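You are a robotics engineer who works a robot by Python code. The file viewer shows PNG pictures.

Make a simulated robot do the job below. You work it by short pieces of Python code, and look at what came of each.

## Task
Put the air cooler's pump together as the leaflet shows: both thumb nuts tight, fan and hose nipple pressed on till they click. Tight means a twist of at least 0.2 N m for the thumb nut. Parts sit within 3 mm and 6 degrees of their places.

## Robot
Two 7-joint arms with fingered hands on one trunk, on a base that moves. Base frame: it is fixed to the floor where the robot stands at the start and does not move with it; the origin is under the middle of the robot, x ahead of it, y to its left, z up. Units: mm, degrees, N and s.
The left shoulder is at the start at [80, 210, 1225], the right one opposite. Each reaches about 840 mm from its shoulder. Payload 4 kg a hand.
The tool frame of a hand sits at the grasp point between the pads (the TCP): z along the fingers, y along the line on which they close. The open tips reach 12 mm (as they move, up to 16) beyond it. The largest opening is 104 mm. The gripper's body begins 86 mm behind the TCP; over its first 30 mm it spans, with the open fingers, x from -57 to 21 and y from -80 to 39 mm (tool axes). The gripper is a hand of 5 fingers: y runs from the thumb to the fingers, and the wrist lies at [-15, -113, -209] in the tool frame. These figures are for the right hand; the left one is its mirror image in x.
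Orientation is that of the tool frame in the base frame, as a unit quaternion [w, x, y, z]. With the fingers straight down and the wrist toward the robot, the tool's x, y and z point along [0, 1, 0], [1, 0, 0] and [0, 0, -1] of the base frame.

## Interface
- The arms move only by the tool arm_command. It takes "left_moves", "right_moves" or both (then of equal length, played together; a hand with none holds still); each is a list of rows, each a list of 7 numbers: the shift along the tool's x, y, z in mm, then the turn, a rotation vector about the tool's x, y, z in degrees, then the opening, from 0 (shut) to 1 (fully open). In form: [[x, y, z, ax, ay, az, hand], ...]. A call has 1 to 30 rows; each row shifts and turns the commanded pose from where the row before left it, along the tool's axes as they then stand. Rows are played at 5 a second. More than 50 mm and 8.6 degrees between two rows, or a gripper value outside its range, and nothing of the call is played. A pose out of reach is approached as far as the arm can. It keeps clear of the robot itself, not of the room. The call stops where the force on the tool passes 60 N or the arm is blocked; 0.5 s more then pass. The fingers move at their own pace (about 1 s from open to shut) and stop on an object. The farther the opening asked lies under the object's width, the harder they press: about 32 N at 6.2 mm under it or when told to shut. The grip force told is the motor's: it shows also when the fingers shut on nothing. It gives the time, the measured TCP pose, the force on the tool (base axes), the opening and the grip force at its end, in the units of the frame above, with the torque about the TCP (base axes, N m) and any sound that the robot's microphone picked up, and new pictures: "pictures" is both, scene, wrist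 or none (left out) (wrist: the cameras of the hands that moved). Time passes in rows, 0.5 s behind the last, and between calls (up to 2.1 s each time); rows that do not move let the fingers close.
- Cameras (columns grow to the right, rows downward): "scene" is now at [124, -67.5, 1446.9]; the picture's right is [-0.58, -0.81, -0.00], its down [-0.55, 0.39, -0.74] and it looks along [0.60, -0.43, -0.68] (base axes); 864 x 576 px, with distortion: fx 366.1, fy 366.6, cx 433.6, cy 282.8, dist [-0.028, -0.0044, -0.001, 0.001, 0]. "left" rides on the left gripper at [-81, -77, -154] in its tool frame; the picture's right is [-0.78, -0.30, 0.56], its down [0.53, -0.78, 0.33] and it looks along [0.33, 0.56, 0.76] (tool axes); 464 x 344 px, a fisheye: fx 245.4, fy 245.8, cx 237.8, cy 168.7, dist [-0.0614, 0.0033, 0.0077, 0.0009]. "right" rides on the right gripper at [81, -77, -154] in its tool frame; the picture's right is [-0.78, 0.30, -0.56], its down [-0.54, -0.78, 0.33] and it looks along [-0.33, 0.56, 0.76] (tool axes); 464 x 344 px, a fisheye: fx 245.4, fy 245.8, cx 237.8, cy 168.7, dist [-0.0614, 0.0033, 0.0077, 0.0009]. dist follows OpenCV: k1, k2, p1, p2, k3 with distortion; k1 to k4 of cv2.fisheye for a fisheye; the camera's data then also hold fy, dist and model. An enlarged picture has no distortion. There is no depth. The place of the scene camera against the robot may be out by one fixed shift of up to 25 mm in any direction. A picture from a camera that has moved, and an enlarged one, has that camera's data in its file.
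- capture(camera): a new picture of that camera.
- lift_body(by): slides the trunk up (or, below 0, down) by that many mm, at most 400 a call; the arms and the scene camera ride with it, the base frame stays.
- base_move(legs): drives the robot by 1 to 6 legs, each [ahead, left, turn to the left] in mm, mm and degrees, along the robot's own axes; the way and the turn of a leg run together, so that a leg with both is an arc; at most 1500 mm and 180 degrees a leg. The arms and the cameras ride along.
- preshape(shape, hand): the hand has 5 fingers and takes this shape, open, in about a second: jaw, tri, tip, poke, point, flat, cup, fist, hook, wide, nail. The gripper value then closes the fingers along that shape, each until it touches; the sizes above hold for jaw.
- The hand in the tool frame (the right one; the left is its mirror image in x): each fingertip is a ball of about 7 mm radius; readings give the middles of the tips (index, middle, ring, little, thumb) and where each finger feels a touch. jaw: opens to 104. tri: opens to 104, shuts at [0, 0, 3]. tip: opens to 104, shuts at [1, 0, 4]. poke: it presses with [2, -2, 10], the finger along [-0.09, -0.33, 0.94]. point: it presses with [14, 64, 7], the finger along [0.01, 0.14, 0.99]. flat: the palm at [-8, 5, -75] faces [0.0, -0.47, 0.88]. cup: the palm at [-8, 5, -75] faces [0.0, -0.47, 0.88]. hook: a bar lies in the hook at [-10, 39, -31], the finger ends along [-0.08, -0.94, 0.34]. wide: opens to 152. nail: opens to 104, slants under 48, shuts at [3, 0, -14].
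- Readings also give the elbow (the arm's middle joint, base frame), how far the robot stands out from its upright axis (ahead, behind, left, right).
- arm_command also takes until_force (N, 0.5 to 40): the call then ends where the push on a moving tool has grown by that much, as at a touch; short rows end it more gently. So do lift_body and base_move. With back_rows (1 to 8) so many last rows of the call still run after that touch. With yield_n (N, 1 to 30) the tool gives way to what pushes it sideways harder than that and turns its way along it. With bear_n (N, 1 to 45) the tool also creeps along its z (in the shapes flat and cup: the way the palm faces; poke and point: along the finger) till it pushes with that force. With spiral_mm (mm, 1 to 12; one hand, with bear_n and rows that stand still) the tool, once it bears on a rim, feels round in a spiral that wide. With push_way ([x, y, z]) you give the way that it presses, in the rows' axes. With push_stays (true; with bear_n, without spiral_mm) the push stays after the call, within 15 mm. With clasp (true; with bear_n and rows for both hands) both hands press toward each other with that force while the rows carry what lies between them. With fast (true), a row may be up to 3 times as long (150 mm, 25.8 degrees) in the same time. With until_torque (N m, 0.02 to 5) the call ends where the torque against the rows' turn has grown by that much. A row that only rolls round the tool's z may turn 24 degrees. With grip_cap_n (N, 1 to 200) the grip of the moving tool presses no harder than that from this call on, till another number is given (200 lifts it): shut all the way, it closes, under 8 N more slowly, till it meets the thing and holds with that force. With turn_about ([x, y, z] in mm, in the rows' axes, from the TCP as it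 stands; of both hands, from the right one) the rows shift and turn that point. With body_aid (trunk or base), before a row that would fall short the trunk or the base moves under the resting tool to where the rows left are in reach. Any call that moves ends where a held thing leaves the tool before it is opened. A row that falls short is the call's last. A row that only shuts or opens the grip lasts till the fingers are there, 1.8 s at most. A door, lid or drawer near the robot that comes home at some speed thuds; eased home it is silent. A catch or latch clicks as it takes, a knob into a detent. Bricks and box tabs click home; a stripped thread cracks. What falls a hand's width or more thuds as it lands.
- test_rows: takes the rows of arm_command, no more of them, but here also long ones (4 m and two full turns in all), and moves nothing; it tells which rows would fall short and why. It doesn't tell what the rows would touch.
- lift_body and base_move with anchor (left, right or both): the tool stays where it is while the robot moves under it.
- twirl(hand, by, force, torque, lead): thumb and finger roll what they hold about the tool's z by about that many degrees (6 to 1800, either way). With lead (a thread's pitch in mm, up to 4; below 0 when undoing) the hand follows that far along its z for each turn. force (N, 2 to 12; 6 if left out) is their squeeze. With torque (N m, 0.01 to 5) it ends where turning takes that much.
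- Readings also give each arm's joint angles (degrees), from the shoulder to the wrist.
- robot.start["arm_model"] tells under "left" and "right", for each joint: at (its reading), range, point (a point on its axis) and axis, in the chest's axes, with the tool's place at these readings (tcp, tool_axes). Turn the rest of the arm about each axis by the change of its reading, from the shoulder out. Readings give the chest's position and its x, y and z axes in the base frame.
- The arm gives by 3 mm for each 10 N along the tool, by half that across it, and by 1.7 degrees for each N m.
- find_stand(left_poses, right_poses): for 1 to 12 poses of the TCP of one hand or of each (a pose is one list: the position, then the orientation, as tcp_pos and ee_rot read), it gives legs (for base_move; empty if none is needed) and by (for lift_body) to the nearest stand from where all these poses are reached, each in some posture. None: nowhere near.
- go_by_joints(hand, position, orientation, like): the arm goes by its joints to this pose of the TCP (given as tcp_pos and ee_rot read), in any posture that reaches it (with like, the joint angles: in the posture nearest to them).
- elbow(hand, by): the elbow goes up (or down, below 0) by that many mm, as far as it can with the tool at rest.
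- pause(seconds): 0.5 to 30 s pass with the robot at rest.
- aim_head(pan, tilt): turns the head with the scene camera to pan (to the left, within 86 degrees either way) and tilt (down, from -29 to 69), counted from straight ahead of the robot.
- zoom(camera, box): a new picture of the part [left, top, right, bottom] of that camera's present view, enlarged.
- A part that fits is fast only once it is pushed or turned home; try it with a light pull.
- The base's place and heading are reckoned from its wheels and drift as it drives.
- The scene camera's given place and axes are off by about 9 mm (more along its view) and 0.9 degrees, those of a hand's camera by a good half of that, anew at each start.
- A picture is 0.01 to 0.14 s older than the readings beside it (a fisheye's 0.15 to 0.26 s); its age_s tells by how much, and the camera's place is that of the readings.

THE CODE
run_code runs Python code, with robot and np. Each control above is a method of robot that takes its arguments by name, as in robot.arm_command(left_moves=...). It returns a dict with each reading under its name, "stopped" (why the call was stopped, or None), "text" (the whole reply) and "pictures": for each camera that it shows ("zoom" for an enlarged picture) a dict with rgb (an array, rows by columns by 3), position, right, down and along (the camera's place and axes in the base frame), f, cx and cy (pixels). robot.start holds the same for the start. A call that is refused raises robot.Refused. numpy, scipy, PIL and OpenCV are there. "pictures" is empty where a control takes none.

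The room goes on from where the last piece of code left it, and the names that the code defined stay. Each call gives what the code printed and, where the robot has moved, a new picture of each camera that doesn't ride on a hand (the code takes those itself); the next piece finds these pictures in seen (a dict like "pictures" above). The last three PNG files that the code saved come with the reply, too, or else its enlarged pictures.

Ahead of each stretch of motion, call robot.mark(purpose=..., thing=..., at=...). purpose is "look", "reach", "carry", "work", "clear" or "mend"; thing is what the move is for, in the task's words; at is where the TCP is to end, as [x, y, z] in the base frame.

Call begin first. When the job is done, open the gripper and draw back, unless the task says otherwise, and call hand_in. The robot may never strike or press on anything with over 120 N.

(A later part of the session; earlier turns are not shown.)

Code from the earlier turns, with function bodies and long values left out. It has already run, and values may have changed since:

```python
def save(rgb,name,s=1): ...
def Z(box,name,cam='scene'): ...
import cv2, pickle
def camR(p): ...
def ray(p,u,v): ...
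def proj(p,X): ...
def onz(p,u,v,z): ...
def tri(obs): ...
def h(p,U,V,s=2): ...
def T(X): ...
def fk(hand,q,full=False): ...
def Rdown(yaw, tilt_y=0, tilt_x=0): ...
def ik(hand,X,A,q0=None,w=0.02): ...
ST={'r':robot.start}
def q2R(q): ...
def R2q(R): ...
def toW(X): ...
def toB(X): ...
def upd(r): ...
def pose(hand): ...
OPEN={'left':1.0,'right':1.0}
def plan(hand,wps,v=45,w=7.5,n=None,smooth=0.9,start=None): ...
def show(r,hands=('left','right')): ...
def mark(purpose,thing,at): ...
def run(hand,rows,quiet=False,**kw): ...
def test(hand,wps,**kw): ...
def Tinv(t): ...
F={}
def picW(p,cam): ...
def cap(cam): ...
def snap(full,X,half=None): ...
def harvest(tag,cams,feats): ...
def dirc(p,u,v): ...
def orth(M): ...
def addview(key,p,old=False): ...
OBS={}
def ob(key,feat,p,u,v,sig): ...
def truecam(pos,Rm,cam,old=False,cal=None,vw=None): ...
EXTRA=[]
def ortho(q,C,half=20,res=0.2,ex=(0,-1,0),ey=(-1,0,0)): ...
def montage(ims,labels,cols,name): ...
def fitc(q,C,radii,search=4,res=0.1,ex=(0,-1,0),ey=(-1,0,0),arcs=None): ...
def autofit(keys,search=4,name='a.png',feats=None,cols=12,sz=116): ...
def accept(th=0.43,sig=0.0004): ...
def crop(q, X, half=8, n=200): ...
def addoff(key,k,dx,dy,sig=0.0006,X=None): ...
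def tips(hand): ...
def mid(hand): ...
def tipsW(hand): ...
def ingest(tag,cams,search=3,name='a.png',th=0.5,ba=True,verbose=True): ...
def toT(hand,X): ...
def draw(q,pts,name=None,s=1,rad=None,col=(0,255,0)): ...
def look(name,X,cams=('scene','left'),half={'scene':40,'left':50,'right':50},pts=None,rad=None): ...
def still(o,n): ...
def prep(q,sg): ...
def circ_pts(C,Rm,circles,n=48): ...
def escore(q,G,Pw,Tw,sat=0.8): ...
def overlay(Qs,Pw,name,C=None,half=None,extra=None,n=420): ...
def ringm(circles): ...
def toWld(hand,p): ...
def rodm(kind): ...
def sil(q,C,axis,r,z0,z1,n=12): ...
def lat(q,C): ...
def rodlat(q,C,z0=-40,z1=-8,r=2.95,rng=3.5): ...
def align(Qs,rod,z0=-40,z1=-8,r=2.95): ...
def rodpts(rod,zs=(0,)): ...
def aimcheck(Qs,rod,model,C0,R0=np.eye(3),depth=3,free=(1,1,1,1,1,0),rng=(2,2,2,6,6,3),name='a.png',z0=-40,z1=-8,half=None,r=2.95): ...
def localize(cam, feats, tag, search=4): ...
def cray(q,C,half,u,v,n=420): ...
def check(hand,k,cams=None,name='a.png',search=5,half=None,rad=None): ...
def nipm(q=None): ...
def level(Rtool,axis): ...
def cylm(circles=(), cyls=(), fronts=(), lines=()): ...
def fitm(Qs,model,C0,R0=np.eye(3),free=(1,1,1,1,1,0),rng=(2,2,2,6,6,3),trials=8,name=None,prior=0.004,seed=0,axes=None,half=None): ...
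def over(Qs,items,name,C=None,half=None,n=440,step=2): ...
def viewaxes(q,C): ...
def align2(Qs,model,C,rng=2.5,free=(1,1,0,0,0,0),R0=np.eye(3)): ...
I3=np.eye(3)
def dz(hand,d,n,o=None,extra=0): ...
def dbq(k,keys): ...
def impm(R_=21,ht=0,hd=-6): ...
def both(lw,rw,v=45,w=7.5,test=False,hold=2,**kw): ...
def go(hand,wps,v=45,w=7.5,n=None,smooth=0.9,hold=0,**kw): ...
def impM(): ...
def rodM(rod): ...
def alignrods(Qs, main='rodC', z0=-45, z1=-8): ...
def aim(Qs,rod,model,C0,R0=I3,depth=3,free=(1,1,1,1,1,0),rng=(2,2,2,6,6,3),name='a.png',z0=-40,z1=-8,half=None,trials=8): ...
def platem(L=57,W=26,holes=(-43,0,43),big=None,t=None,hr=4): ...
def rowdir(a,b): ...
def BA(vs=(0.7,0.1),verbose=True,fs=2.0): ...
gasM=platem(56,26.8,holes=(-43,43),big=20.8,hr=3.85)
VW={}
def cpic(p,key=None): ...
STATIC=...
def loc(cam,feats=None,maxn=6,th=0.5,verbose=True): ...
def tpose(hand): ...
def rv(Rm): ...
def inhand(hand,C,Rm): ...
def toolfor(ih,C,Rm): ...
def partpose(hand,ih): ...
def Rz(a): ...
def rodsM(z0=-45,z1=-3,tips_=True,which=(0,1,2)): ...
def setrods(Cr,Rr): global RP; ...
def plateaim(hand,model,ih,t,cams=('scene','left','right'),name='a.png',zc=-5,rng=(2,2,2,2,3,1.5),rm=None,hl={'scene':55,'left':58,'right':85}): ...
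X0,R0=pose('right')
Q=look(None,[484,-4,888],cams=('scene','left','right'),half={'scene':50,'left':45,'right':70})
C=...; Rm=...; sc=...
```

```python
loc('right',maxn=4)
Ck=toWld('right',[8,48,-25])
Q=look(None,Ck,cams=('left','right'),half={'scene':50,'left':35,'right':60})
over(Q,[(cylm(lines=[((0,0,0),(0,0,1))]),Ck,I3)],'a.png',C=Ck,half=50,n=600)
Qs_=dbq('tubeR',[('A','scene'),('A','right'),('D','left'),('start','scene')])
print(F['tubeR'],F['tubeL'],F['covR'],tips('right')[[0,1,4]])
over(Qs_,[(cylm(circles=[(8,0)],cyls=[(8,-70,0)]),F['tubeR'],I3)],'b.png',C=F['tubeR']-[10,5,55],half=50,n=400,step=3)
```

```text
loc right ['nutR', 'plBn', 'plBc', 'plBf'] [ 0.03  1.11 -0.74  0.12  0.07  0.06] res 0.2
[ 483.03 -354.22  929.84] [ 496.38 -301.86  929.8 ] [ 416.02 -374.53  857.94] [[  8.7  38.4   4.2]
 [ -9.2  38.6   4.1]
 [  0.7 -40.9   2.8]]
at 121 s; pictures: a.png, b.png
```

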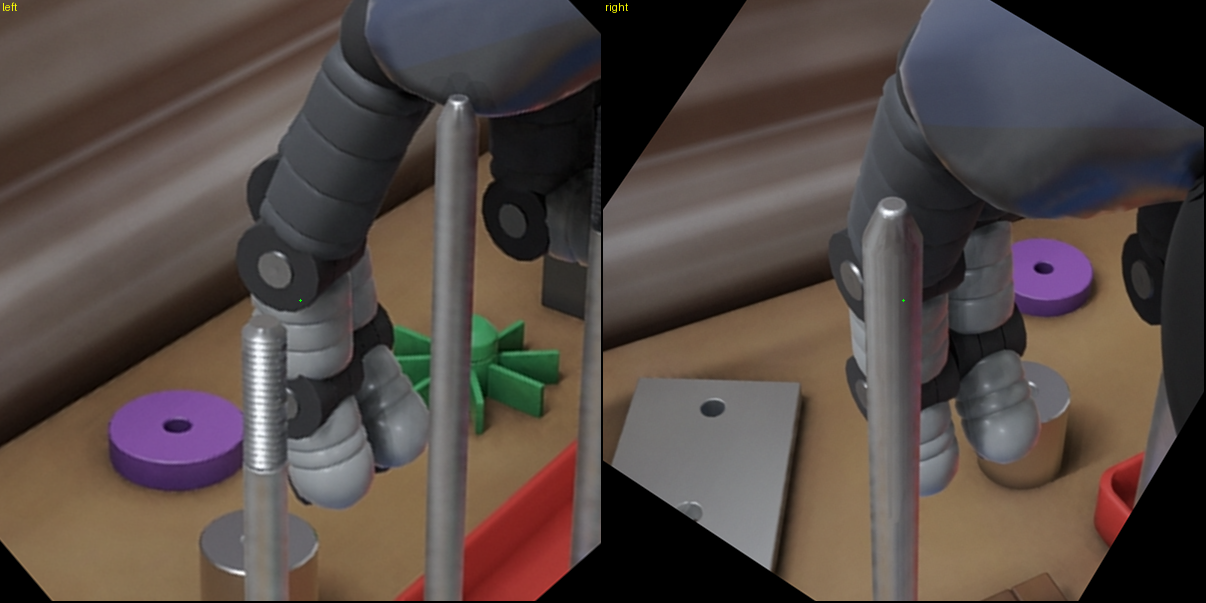

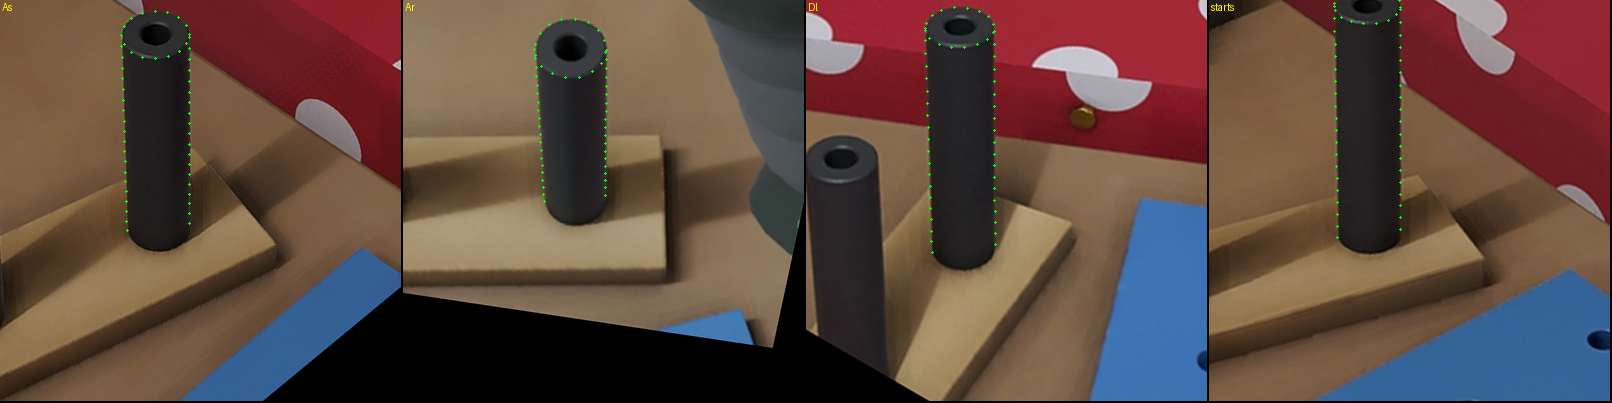

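```python
Xp,Rp=tpose('right')
for nm,a,b in(('PIP',(274,268),(852-603,280)),('DIP',(289,408),(862-603,395)),('ringDIP',(512,219),(1142-603,277))):
    X,e=tri([cray(Q['left'],Ck,50,*a,n=600),cray(Q['right'],Ck,50,*b,n=600)]); print(nm,Rp.T@(X-Xp),e)
Ct=F['tubeR']-[10,5,55]
X,e=tri([cray(Qs_['As'],Ct,50,275,243,n=400),cray(Qs_['Ar'],Ct,50,665-403,268,n=400),cray(Qs_['Dl'],Ct,50,1072-806,222,n=400),cray(Qs_['starts'],Ct,50,1483-1209,259,n=400)]); print('stand corner',X,e)
X,e=tri([cray(Qs_['As'],Ct,50,362,248,n=400),cray(Qs_['Ar'],Ct,50,740-403,310,n=400),cray(Qs_['Dl'],Ct,50,1141-806,199,n=400),cray(Qs_['starts'],Ct,50,1571-1209,270,n=400)]); print('cover corner',X,e)
print(fitm(Qs_,cylm(fronts=[(8,0)]),F['tubeR']-[0,0,71],free=(0,0,1,0,0,0),rng=(1,1,3,1,1,1),trials=3)[0])
```

```text
PIP [ 17.44  45.15 -37.28] [0.4, 0.4]
DIP [ 16.65  42.99 -12.22] [0.5, 0.5]
ringDIP [-24.61  26.23 -35.3 ] [0.3, 0.3]
stand corner [ 458.36 -371.56  859.55] [0.3, 0.3, 0.2, 0.4]
cover corner [ 442.8  -387.09  857.55] [0.1, 0.1, 0.2, 0.1]
[ 483.03 -354.22  860.64]
at 121 s; pictures: none, as the robot has not moved
```

```python
ec=rowdir('covL','covR'); yawc=np.degrees(np.arctan2(-ec[0],ec[1])); Cc=(F['covL']+F['covR'])/2; Rc=Rz(yawc); print(Cc,yawc)
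RG=Rdown(yawc,0,-1.3); Gc=Cc+Rc@[-1.5,-38,0]
X0,R0=pose('right')
mark('reach','blue cover',Gc+[0,0,4])
wps=[(X0+[0,-12,28],R0,0.62),(X0+[-4,-70,38],R0,0.6),([408,-300,960],RG,0.56),(Gc+[-2,0,48],RG,0.56),(Gc+[0,0,22],RG,0.56)]
r=go('right',wps,v=32,smooth=0.6,hold=2,grip_cap_n=200)
loc('right',maxn=4); Xp,Rp=tpose('right'); print(Xp,Xp+tips('right')[[0,1,4]]@Rp.T)
covM=platem(56,26.8,holes=(-43.1,0,43.1),hr=4)
Q=look(None,Cc,cams=('scene','right'),half={'scene':52,'right':85})
C,Rm,sc=fitm(Q,covM,Cc,Rc,free=(1,1,0,0,0,1),rng=(2,2,1,1,1,2),name='a.png',trials=5); print(C,rv(Rm),sc)
```

```text
[ 415.41 -331.39  857.95] 0.8068689797040782
right t 125.2 X [ 413.5  -371.66  879.9 ] yaw 0.7 z [ 0.02  0.   -1.  ] F [ 1.17  0.82 -1.1 ] M [0.02 0.04 0.02] open 59.1 grip 0.1 q [101.6, 63.9, -105.8, 111.3, 48.7, -49.0, 18.4]
  > left_mean force : [0.14, -0.21, 0.01]
  > right_mean force : [0.05, -0.11, -0.11]
  > right joints allow a turn about the tool's z of : [80.0, -190.0]
loc right ['covL', 'tubeR', 'tubeL', 'covR'] [ 0.78  0.3  -0.47 -0.07  0.04  0.11] res 0.4
[ 414.32 -371.39  879.46] [[ 451.18 -361.1   876.03]
 [ 450.72 -379.6   876.43]
 [ 377.2  -372.4   875.89]]
[ 415.35 -331.31  857.95] [0.   0.   0.97] [0.84, 0.84]
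at 125 s; pictures: scene, a.png
```

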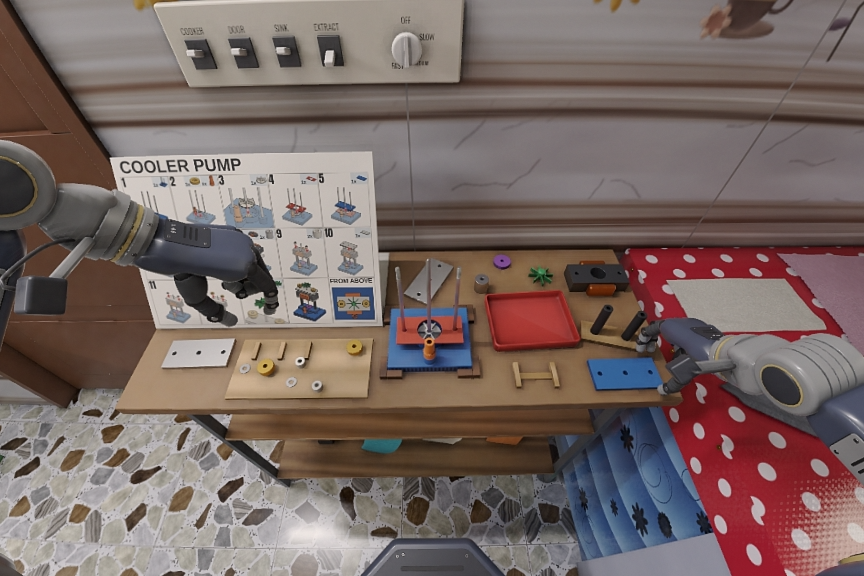

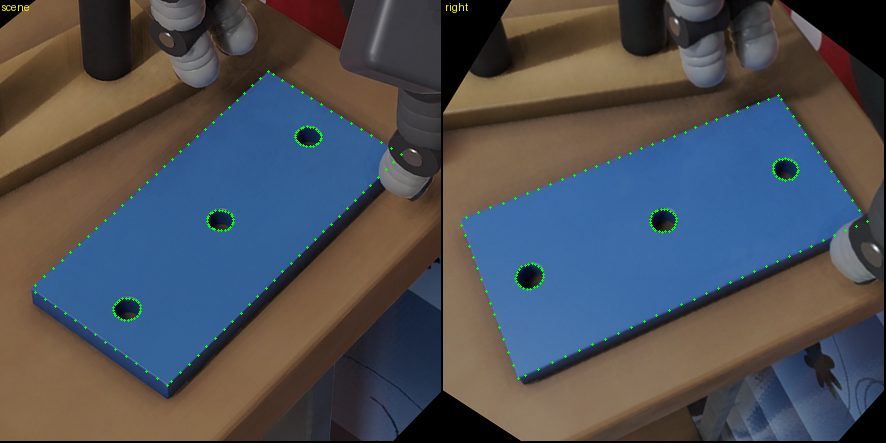

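```python
X0,R0=pose('right')
r=go('right',[(X0+[-0.3,1.2,-10],R0,0.56),(X0+[-0.3,1.2,-20],R0,0.56)],v=4,smooth=0.2,until_force=3)
print(tipsW('right')[[0,1,4]])
```

```text
right t 127.1 X [ 413.51 -371.44  862.5 ] yaw 0.7 z [ 0.02  0.   -1.  ] F [ 0.42  1.05 -0.7 ] M [0.01 0.01 0.03] open 58.9 grip 0.1 q [102.2, 61.9, -107.9, 109.9, 46.4, -47.4, 18.0]
STOPPED: stopped in row 7 (right hand): the force on the tool changed by as much as was asked; the commanded pose now lies on the row's line, as far along as the tool got
  > right joints allow a turn about the tool's z of : [90.0, -190.0]
  > stopped in row 7 (right hand) : the force on the tool changed by as much as was asked; the commanded pose now lies on the row's line, as far along as the tool got
[[ 450.38 -361.21  859.  ]
 [ 449.89 -379.72  859.38]
 [ 376.39 -372.37  859.  ]]
at 127 s; pictures: scene
```

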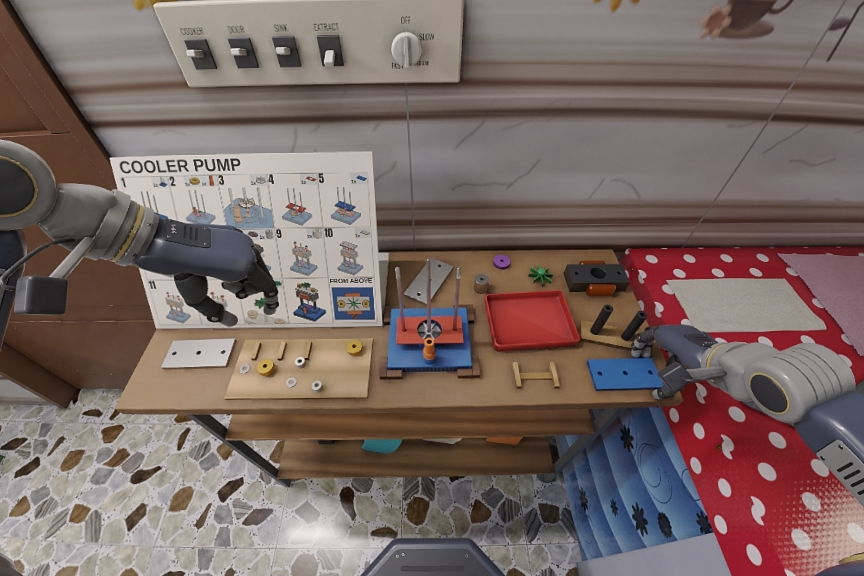

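```python
r=run('right',[[0,0.3,1.0,0,0,0,.56]]+still(0.56,1)+still(0,2),bear_n=3,grip_cap_n=16)
print(tips('right')[[0,1,4]],tipsW('right')[[0,1,4]])
Q=look('a.png',Cc+[0,-25,0],cams=('scene','right','left'),half={'scene':40,'right':75,'left':18})
```

```text
right t 129.0 X [ 412.58 -369.23  862.8 ] yaw 0.7 z [ 0.02  0.   -1.  ] F [-0.57 -0.46  3.7 ] M [ 0.    0.   -0.01] open 46.9 grip 16.3 q [102.2, 61.7, -108.0, 109.9, 46.2, -47.4, 18.0]
  > left_mean force : [0.17, -0.13, 0.0]
  > right_mean force : [-0.64, -0.1, 3.97]
  > right_touch : [[9.0, 24.7, 4.9], [-8.9, 23.5, 4.8], None, None, [0.5, -30.2, 4.2]]
  > right joints allow a turn about the tool's z of : [90.0, -190.0]
[[  9.1  28.    4.3]
 [ -8.7  28.7   2.7]
 [ -0.3 -33.6   2.6]] [[ 440.56 -359.8   859.19]
 [ 441.43 -377.59  860.8 ]
 [ 379.06 -369.92  859.38]]
at 129 s; pictures: scene, a.png
```

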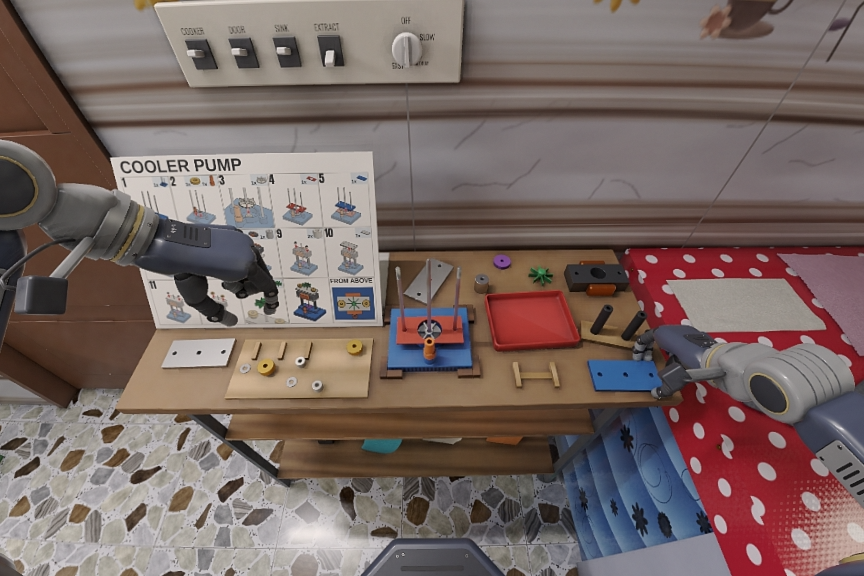

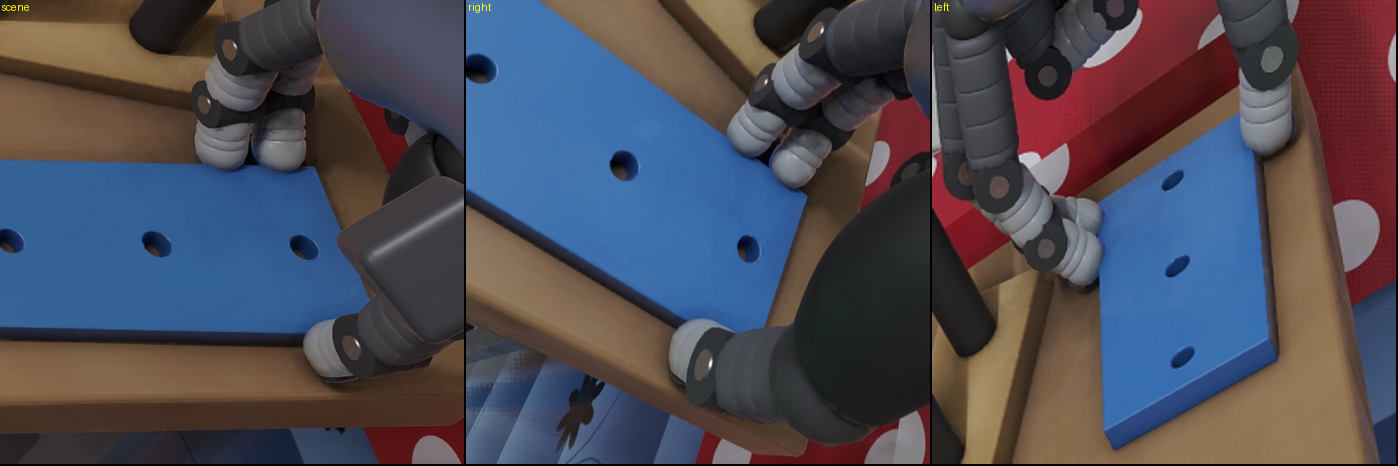

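```python
mark('carry','blue cover',[484.5,-42,975])
X0,R0=pose('right')
r=go('right',[(X0+[-2,0,26],R0,0)],v=10,hold=2)
for k in('covL','covR'): STATIC.remove(k)
loc('right',maxn=4); loc('left',maxn=5)
C0=Cc+[-6,0,24]
Q=look(None,C0,cams=('scene','right','left'),half={'scene':52,'right':85,'left':22})
C,Rm,sc=fitm(Q,covM,C0,Rc,free=(1,1,1,1,1,1),rng=(3,2,3,4,4,3),name='a.png',trials=14); print(C,rv(Rm),sc)
```

```text
right t 130.8 X [ 410.26 -369.67  887.2 ] yaw 0.7 z [ 0.02  0.   -1.  ] F [ 0.7  0.4 -0.6] M [ 0.01 -0.02  0.  ] open 14.2 grip 0.0 q [102.2, 64.3, -104.9, 112.8, 49.3, -50.2, 18.5]
STOPPED: stopped in row 7 (right hand): the held thing left the tool; the commanded pose is now the measured one
  > left_mean force : [-0.24, 0.44, -0.76]
  > right_mean force : [-0.22, 0.31, 0.82]
  > right joints allow a turn about the tool's z of : [80.0, -190.0]
  > stopped in row 7 (right hand) : the held thing left the tool; the commanded pose is now the measured one
loc right ['tubeR', 'tubeL', 'staL', 'staR'] [ 0.42 -0.33  0.11  0.02 -0.04  0.04] res 0.3
loc left ['nutL', 'spB', 'wB', 'spA', 'wA'] [ 0.59 -0.14 -0.25 -0.   -0.08 -0.09] res 0.5
[ 404.8  -331.63  884.36] [-1.76 -1.34  2.98] [0.11, 0.16, 0.22]
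at 131 s; pictures: scene, a.png
```

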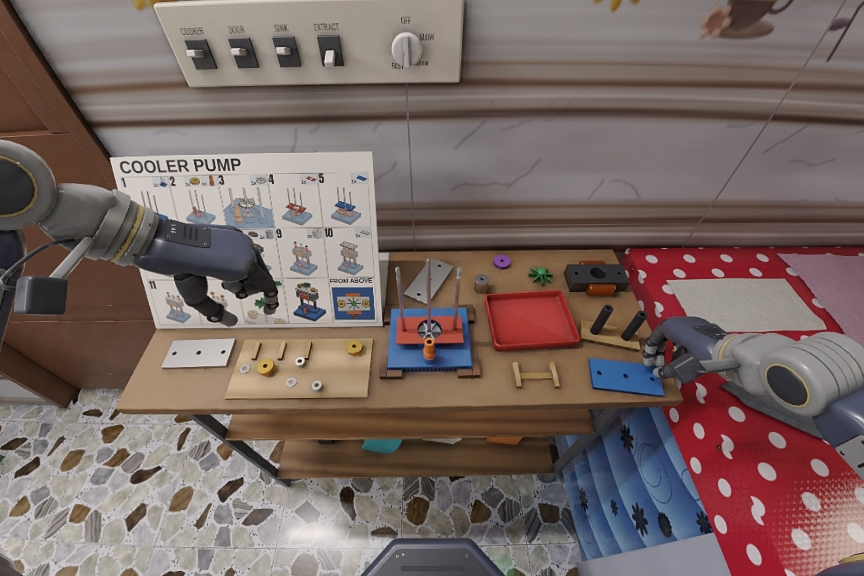

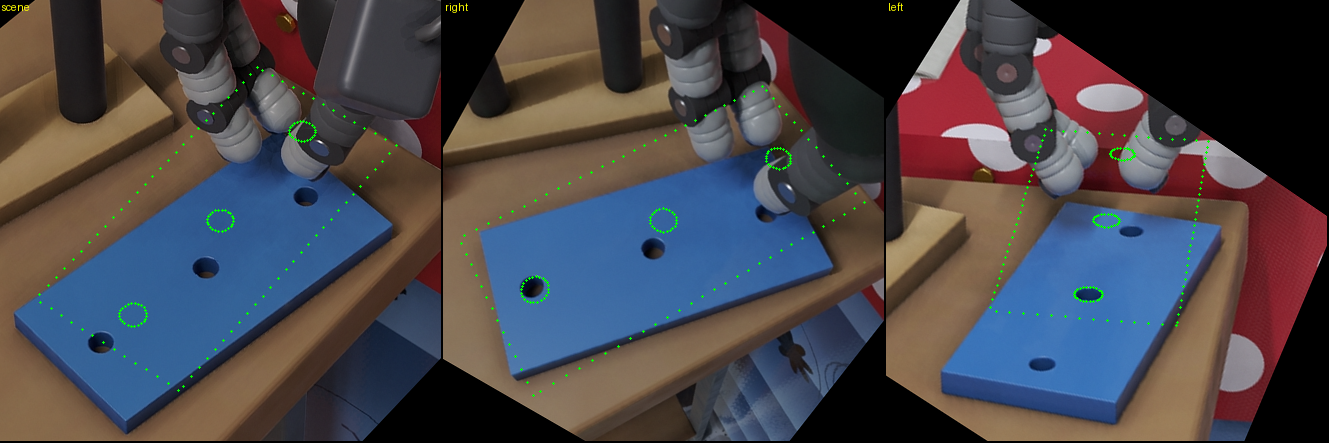

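```python
Q=look(None,Cc,cams=('scene','right'),half={'scene':55,'right':85})
C,Rm,sc=fitm(Q,covM,Cc+[-6,0,0],Rz(-4),free=(1,1,0,0,0,1),rng=(7,5,1,1,1,6),name='a.png',trials=14); print(C,rv(Rm),sc)
Cc=C.copy(); Rc=Rm.copy(); yawc=rv(Rm)[2]
for k in [k for k in OBS if k[2] in('covL','covC','covR')]: OBS[k[:2]+(k[2]+'0',)]=OBS.pop(k)
for k in('covL','covC','covR'): F[k+'0']=F[k].copy()
EXTRA[0]=lambda X:np.array([X[a][2]-X[b][2] for a,b in [('nutL','nutR'),('spA','spB'),('wA','wB'),('plAl','plAr'),('covL0','covR0'),('gasL0','gasR0'),('rodL0','rodR0'),('tubeL','tubeR'),('staL','staR'),('plBn','plBf')]])/0.25
mark('mend','blue cover',Cc+[0,0,-6])
r=go('right',[([Cc[0]-8,Cc[1],945],Rdown(yawc),0.5)],v=22,grip_cap_n=200)
r=upd(robot.preshape(shape='wide',hand='right')); OPEN['right']=1.0; print(tips('right'),r['right_opening'])
r=go('right',[([Cc[0]-4,Cc[1],938],Rdown(yawc),0.385)],n=3,hold=3); print(tips('right'))
Q=look('b.png',toWld('right',[0,0,-25]),cams=('scene','right','left'),half={'scene':60,'right':90,'left':28},pts=tipsW('right'),rad=7)
```

```text
[ 409.5  -330.13  857.95] [ 0.    0.   -8.45] [0.84, 0.78]
right t 132.6 X [ 402.36 -330.33  946.4 ] yaw -8.4 z [-0.  0. -1.] F [-0.11 -0.26  0.3 ] M [0.   0.   0.01] open 49.6 grip 0.1 q [95.3, 64.4, -95.8, 124.7, 42.9, -70.4, 39.2]
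  > right joints allow a turn about the tool's z of : [120.0, -210.0]
[[  5.7  81.4 -13.3]
 [-11.4  81.8 -12. ]
 [-26.8  75.  -12.1]
 [-46.7  71.  -30. ]
 [ -1.  -82.7 -13. ]] 150.7
right t 135.2 X [ 405.3 -330.6  937.1] yaw -8.4 z [ 0.01  0.   -1.  ] F [-0.37 -0.16 -0.4 ] M [-0.01 -0.    0.  ] open 64.3 grip 12.6 q [95.5, 63.1, -97.4, 123.8, 40.8, -69.0, 39.0]
  > left_mean force : [-0.01, 0.01, -0.06]
  > right_mean force : [-0.12, -0.22, -0.11]
  > right joints allow a turn about the tool's z of : [120.0, -210.0]
[[  6.5  37.    4.4]
 [-11.6  36.8   4.1]
 [-27.   37.5  -0.1]
 [-42.7  39.  -13.2]
 [  0.6 -40.5   3. ]]
at 135 s; pictures: scene, a.png, b.png
```

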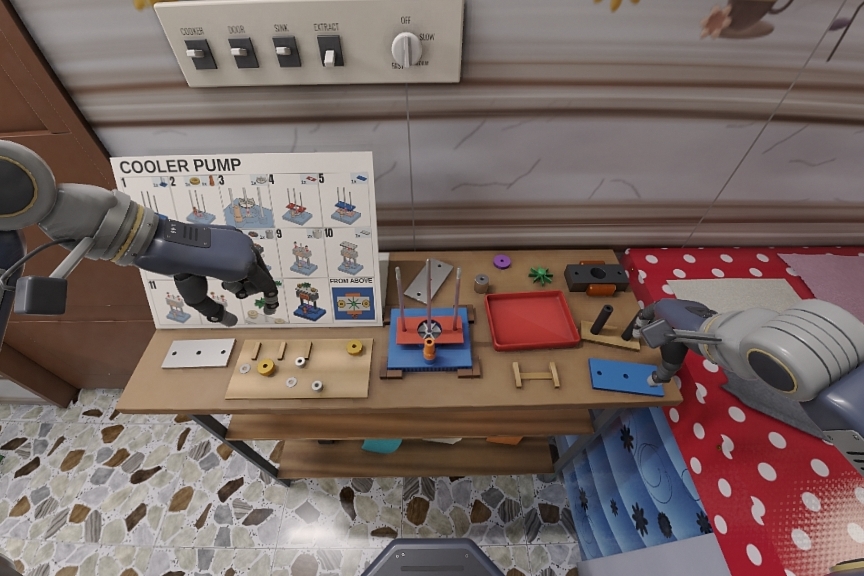

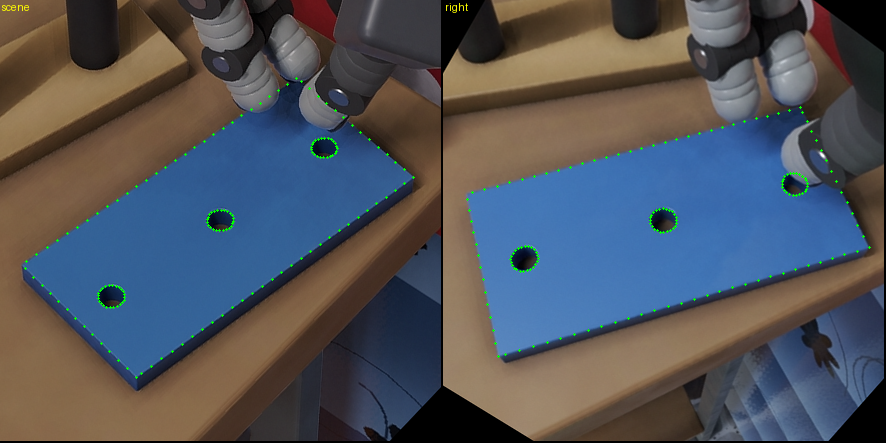

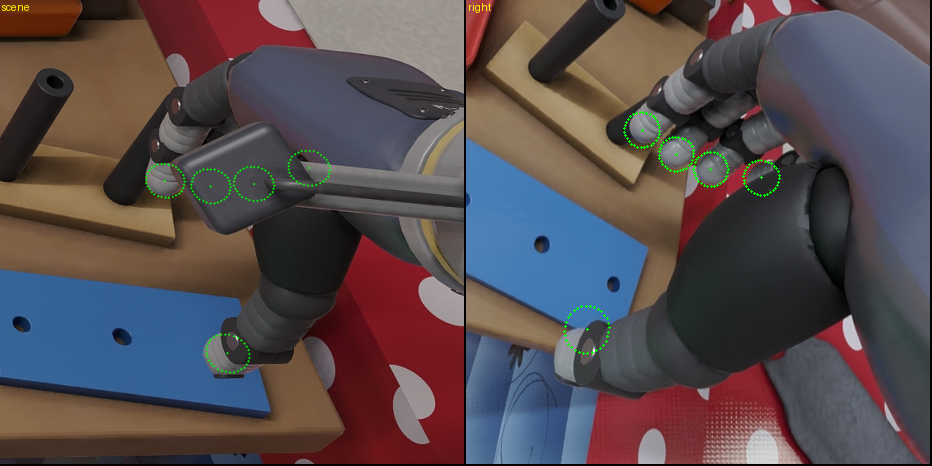

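```python
r=upd(robot.preshape(shape='nail',hand='right')); OPEN['right']=1.0
RG=Rdown(yawc)
r=go('right',[(Cc+[0,0,40]-RG@[1,-0.6,0],RG,0.53),(Cc+[0,0,22]-RG@[1,-0.6,0],RG,0.53)],v=14,hold=3,grip_cap_n=200); print(tips('right'))
loc('right',maxn=4); Xp,Rp=tpose('right'); print(Xp,Rp.T@(Cc-Xp))
Q=look('b.png',Cc+[0,0,15],cams=('scene','right','left'),half={'scene':50,'right':80,'left':24},pts=tipsW('right')[[0,4]],rad=7)
```

```text
right t 138.7 X [ 409.92 -329.95  880.1 ] yaw -8.4 z [-0. -0. -1.] F [-0.54 -0.77 -1.  ] M [-0.02  0.01 -0.02] open 54.6 grip 0.0 q [97.2, 57.6, -106.6, 117.8, 32.1, -61.9, 38.6]
  > left_mean force : [0.07, -0.04, 0.07]
  > right_mean force : [0.18, -0.19, 0.07]
  > right joints allow a turn about the tool's z of : [60.0, -210.0]
[[  0.2  35.2  -8.4]
 [ -9.1  -2.9 -46.7]
 [-25.5  -7.1 -55.6]
 [-36.3  -8.3 -62.1]
 [ -0.5 -34.7 -10.1]]
loc right ['tubeL', 'staL', 'staR'] [-0.11  0.91 -0.23  0.   -0.01  0.03] res 0.1
[ 409.88 -329.    879.88] [-1.16 -0.16 21.93]
at 139 s; pictures: scene, b.png
```

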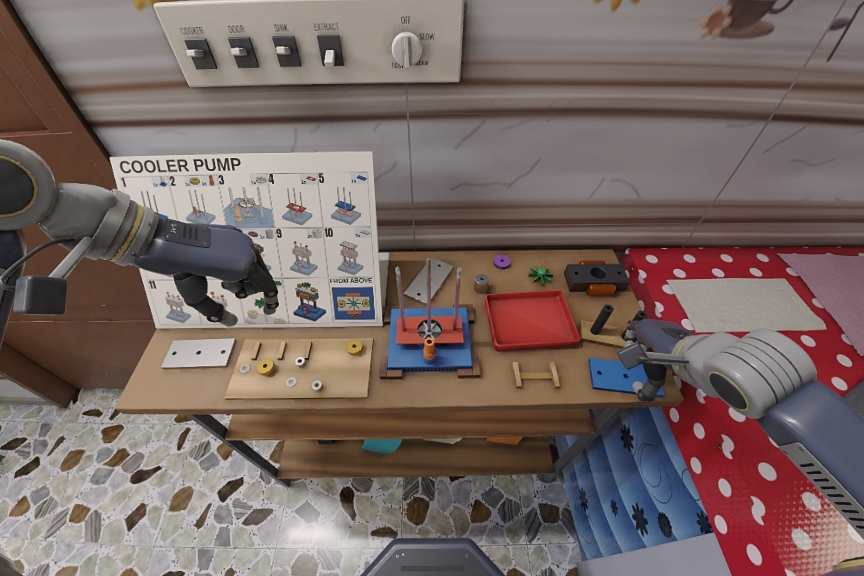

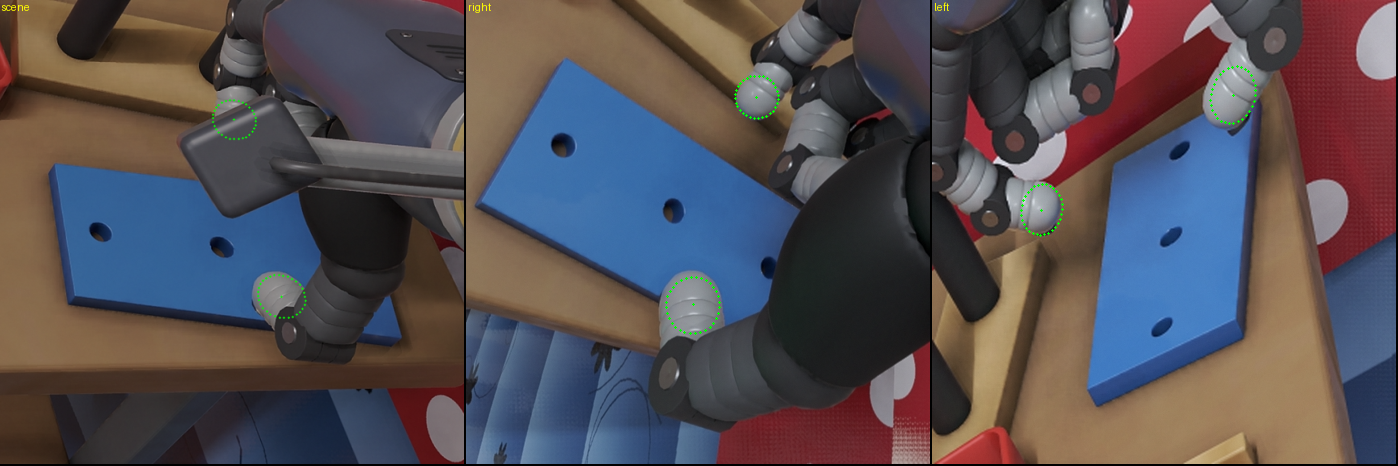

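```python
rows=[[-1.6,-0.6,10,0,0,0,.53],[-1.0,-0.3,9,0,0,0,.53],[0,0,5,0,0,0,.53]]+still(.53,5)
r=run('right',rows,bear_n=4)
print(tips('right')[[0,4]],tipsW('right')[[0,4]])
Q=look('b.png',Cc+[0,0,0],cams=('scene','right','left'),half={'scene':50,'right':80,'left':22})
```

```text
right t 140.5 X [ 408.7 -332.2  848.8] yaw -8.4 z [-0.  0. -1.] F [ 0.64 -0.49  4.5 ] M [ 0.02  0.03 -0.09] open 54.8 grip 0.1 q [99.5, 54.6, -111.4, 114.3, 27.9, -57.2, 37.8]
  > left_mean force : [-0.03, 0.07, 0.1]
  > right_mean force : [-0.16, 0.09, 2.64]
  > right_touch : [[3.1, 32.3, -1.0], None, None, None, [-4.2, -32.0, -0.6]]
  > right joints allow a turn about the tool's z of : [80.0, -210.0]
[[ -0.2  34.1  -9.6]
 [ -0.5 -34.7 -10.1]] [[ 442.42 -337.41  858.34]
 [ 374.32 -327.62  858.96]]
at 141 s; pictures: scene, b.png
```

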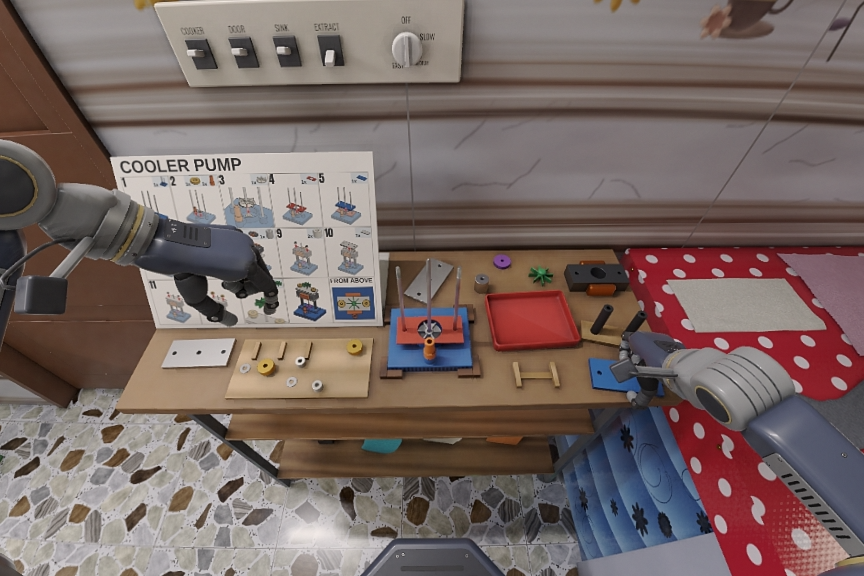

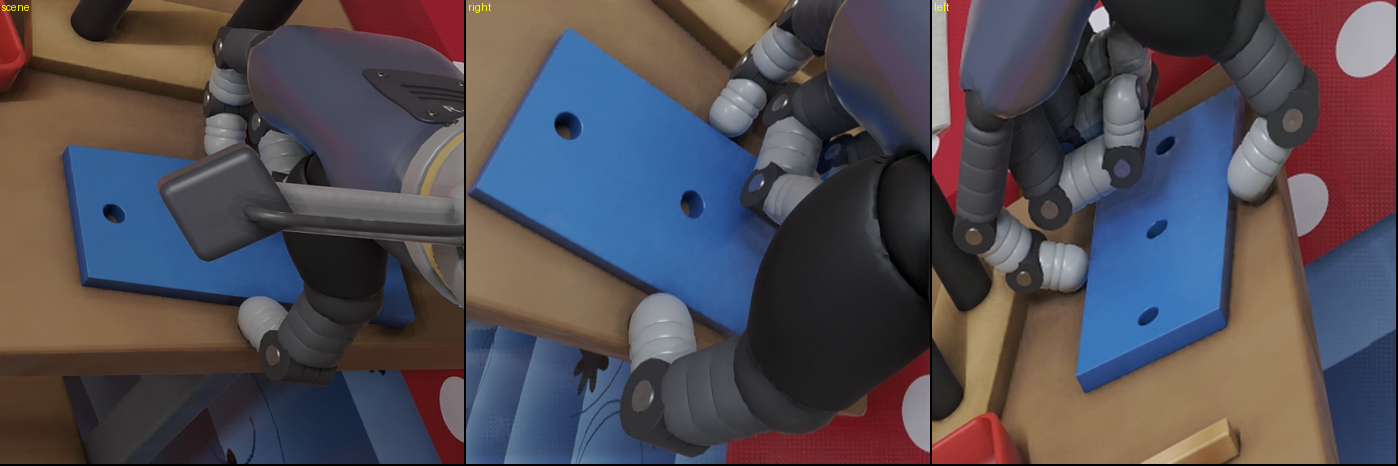

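```python
r=run('right',still(0,4),bear_n=5,grip_cap_n=12)
print(tips('right')[[0,4]],tipsW('right')[[0,4]])
loc('right',maxn=3); loc('left',maxn=4)
Q=look(None,Cc+[0,0,0],cams=('scene','right','left'),half={'scene':50,'right':80,'left':22})
C,Rm,sc=fitm(Q,covM,Cc,Rc,free=(1,1,1,1,1,1),rng=(3,2,3,3,4,3),name='a.png',trials=12); print(C,rv(Rm),sc, inhand('right',C,Rm)[0])
```

```text
right t 141.8 X [ 409.53 -331.85  847.1 ] yaw -8.4 z [-0. -0. -1.] F [-0.17 -0.62  3.9 ] M [ 0.01  0.06 -0.02] open 51.9 grip 11.5 q [99.5, 54.5, -111.6, 113.9, 27.7, -56.9, 37.7]
  > left_mean force : [0.18, 0.27, -0.14]
  > right_mean force : [0.0, -0.15, 3.2]
  > right_touch : [[1.0, 27.6, -10.3], None, None, None, [-1.7, -27.4, -10.1]]
  > right joints allow a turn about the tool's z of : [80.0, -210.0]
[[ -0.1  31.2 -11.5]
 [ -0.3 -31.9 -12.3]] [[ 440.41 -336.52  858.52]
 [ 377.96 -327.46  859.49]]
loc right ['staL', 'staR'] [ 0.84 -0.47 -0.02  0.02 -0.03 -0.  ] res 0.4
loc left ['nutL', 'spB', 'wB', 'spA'] [ 0.58 -0.14 -0.14 -0.   -0.07 -0.03] res 0.2
[ 409.76 -329.87  858.99] [-0.25 -0.67 -6.99] [0.39, 0.47, 0.58] [  2.27  -1.05 -11.9 ]
at 142 s; pictures: scene, a.png
```

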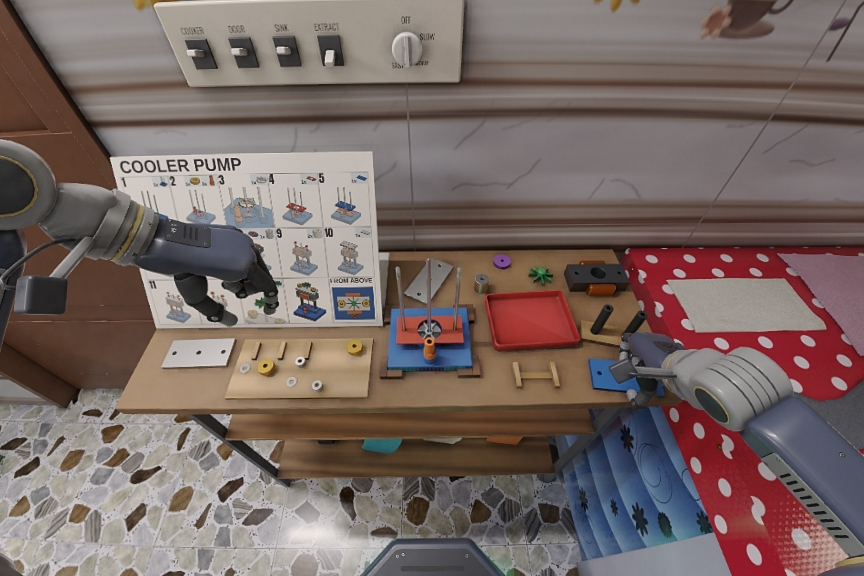

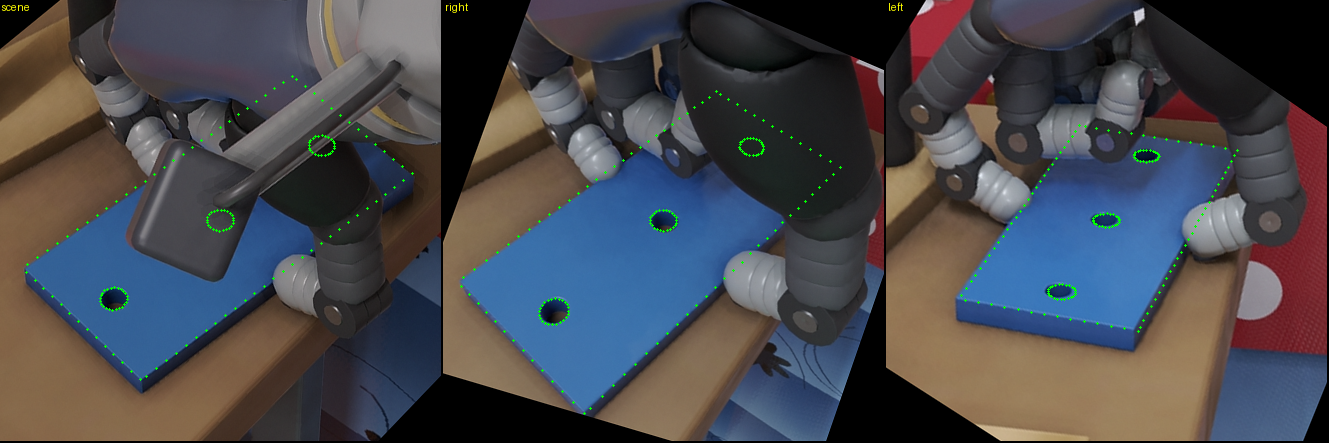

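```python
mark('carry','blue cover',[484.5,-6,1020])
r=run('right',dz('right',13,4,extra=3))
print(tips('right')[[0,4]])
loc('right',maxn=3); loc('left',maxn=4)
C0=C+[0,0,11]
Q=look(None,C0,cams=('scene','right','left'),half={'scene':50,'right':80,'left':22})
C,Rm,sc=fitm(Q,covM,C0,Rm,free=(1,1,1,1,1,1),rng=(2,2,3,8,4,3),name='a.png',trials=14); print(C,rv(Rm),sc, inhand('right',C,Rm)[0])
```

```text
right t 143.4 X [ 407.98 -332.29  857.6 ] yaw -8.4 z [-0. -0. -1.] F [ 0.59 -0.62  0.4 ] M [0.05 0.01 0.02] open 52.0 grip 11.9 q [99.0, 55.4, -110.0, 115.3, 29.2, -58.6, 37.7]
  > left_mean force : [0.19, 0.04, -0.18]
  > right_mean force : [-0.13, -0.2, -0.42]
  > right_touch : [[0.4, 25.1, -11.6], None, None, None, [-1.7, -28.5, -3.0]]
  > right joints allow a turn about the tool's z of : [70.0, -210.0]
[[  1.   30.  -11.5]
 [  1.1 -32.2 -12. ]]
loc right ['tubeR', 'staL', 'staR'] [ 0.89  0.48 -1.6   0.08 -0.04 -0.06] res 0.3
loc left ['nutL', 'spB', 'wB', 'spA'] [ 0.48 -0.11  0.   -0.02 -0.06 -0.01] res 0.4
[ 408.89 -328.55  867.53] [-2.79 -6.92 -6.91] [0.38, 0.21, 0.66] [  3.09  -0.48 -11.61]
at 143 s; pictures: scene, a.png
```

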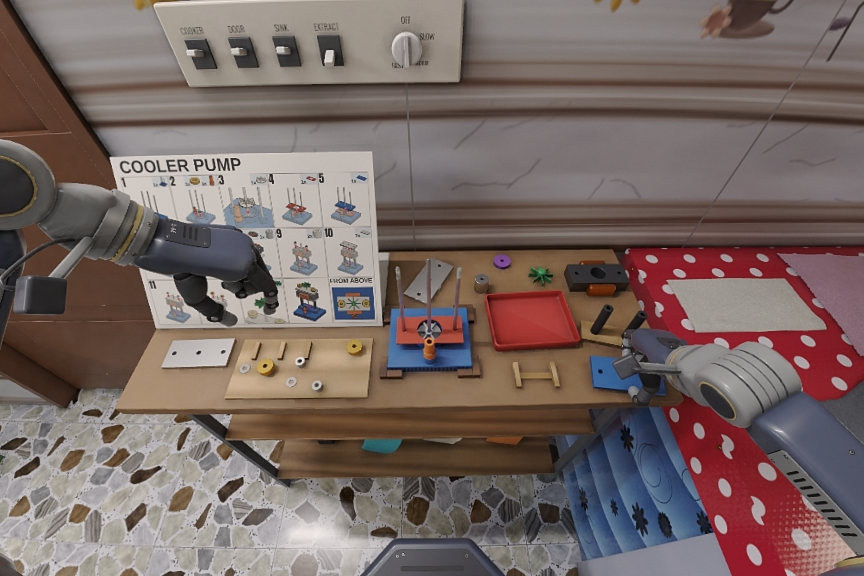

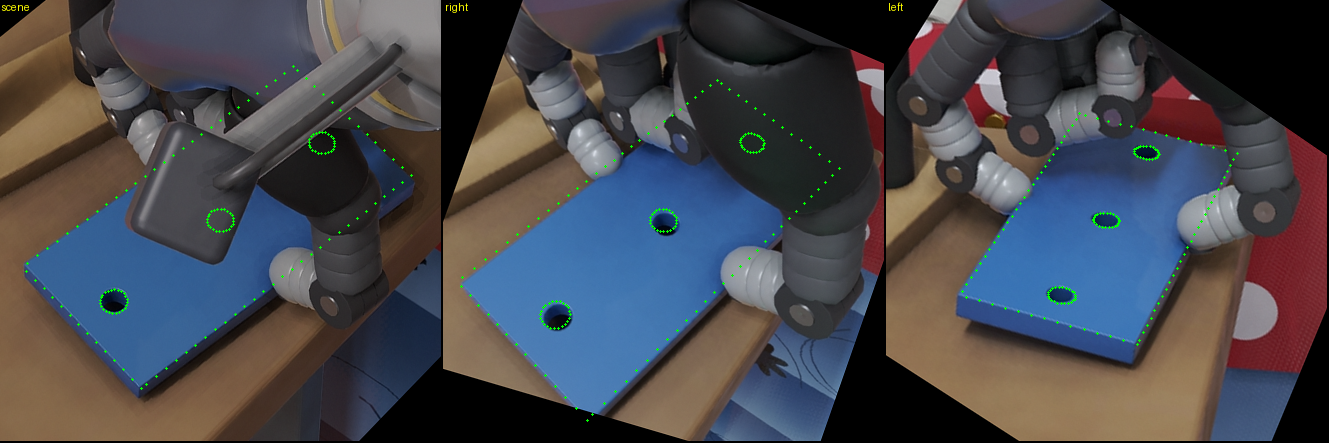

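```python
def inhand_cam(hand,model,C0,R0_,half=80,rng=(2,2,3,3,3,2),name=None,trials=10):
    # part pose in the tool frame from the hand's own camera (free of arm-reading noise)
    key=(ST['r']['time'],hand); sv=VW.pop(key,None)
    q=cpic(snap(cap(hand),C0,half)); C,Rm,sc=fitm({hand:q},model,C0,R0_,free=(1,1,1,1,1,1),rng=rng,name=name,trials=trials)
    X,R_=pose(hand)
    if sv is not None: VW[key]=sv
    return (R_.T@(C-X),R_.T@Rm),sc,q
ih1,sc,q1=inhand_cam('right',covM,C,Rm); print(ih1[0],rv(Rdown(0)@ih1[1]),sc)
r=upd(robot.pause(seconds=1.0)); show(r,['right'])
X,R_=pose('right')
ih2,sc,q2=inhand_cam('right',covM,X+R_@ih1[0],R_@ih1[1],rng=(1,1,1,1,1,1),name='a.png'); print(ih2[0],rv(Rdown(0)@ih2[1]),sc)
```

```text
[  2.94  -1.21 -10.08] [-0.85 -6.52  1.79] [0.52]
right t 144.4 X [ 408.03 -332.16  857.5 ] yaw -8.4 z [-0.01 -0.   -1.  ] F [-0.08  0.18 -0.9 ] M [-0.01 -0.03 -0.01] open 52.1 grip 12.2 q [99.0, 55.4, -110.0, 115.3, 29.2, -58.6, 37.7]
  > left_mean force : [0.09, 0.22, -0.17]
  > right_mean force : [-0.18, -0.17, -0.54]
  > right_touch : [[-0.8, 26.3, -10.8], None, None, None, [-2.3, -28.0, -2.1]]
[  3.6   -1.04 -10.43] [-0.32 -6.47  0.43] [0.51]
at 144 s; pictures: scene, a.png
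```

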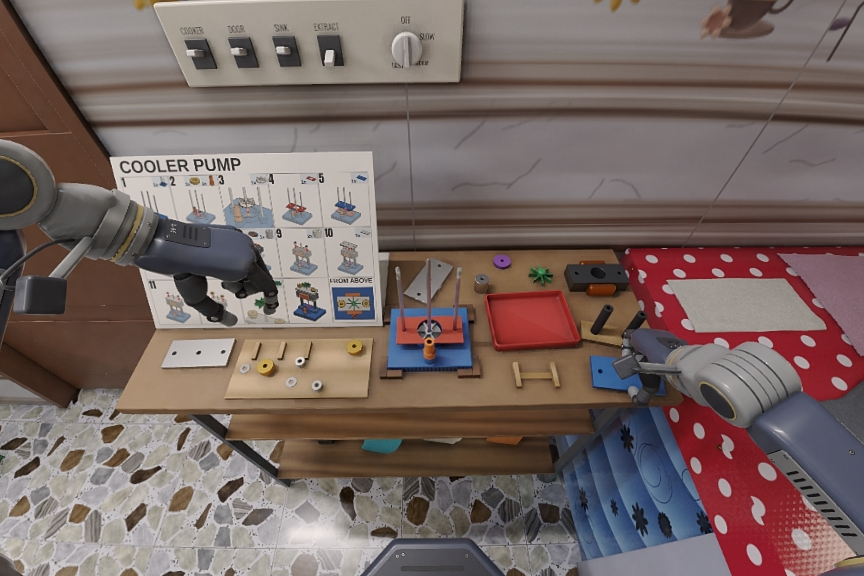

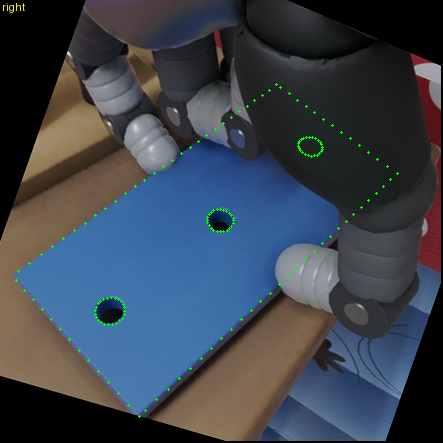

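```python
def toolpic(q,hand,Xt,Rt):
    q2=dict(q); q2['position']=Rt.T@(q['position']-Xt)
    for k in('right','down','along'): q2[k]=Rt.T@q[k]
    return q2
def warp_to(qa,qb):
    # resample qb onto qa's pixel grid (same camera, different zoom boxes)
    H,W=qa['rgb'].shape[:2]; U,V_=np.meshgrid(np.arange(W),np.arange(H))
    mx=((U-qa['cx'])/qa['f']*qb['f']+qb['cx']).astype(np.float32); my=((V_-qa['cy'])/qa['f']*qb['f']+qb['cy']).astype(np.float32)
    return cv2.remap(qb['rgb'],mx,my,cv2.INTER_LINEAR)
a=q1['rgb']; b=warp_to(q1,q2)
g=lambda im: cv2.cvtColor(im,cv2.COLOR_RGB2HSV)[...,2]
save(np.hstack([np.dstack([g(a),g(b),g(b)]),np.clip(np.abs(a.astype(int)-b)*4,0,255).astype(np.uint8)]),'a.png',1.5)
```

```text
at 144 s; pictures: a.png
```

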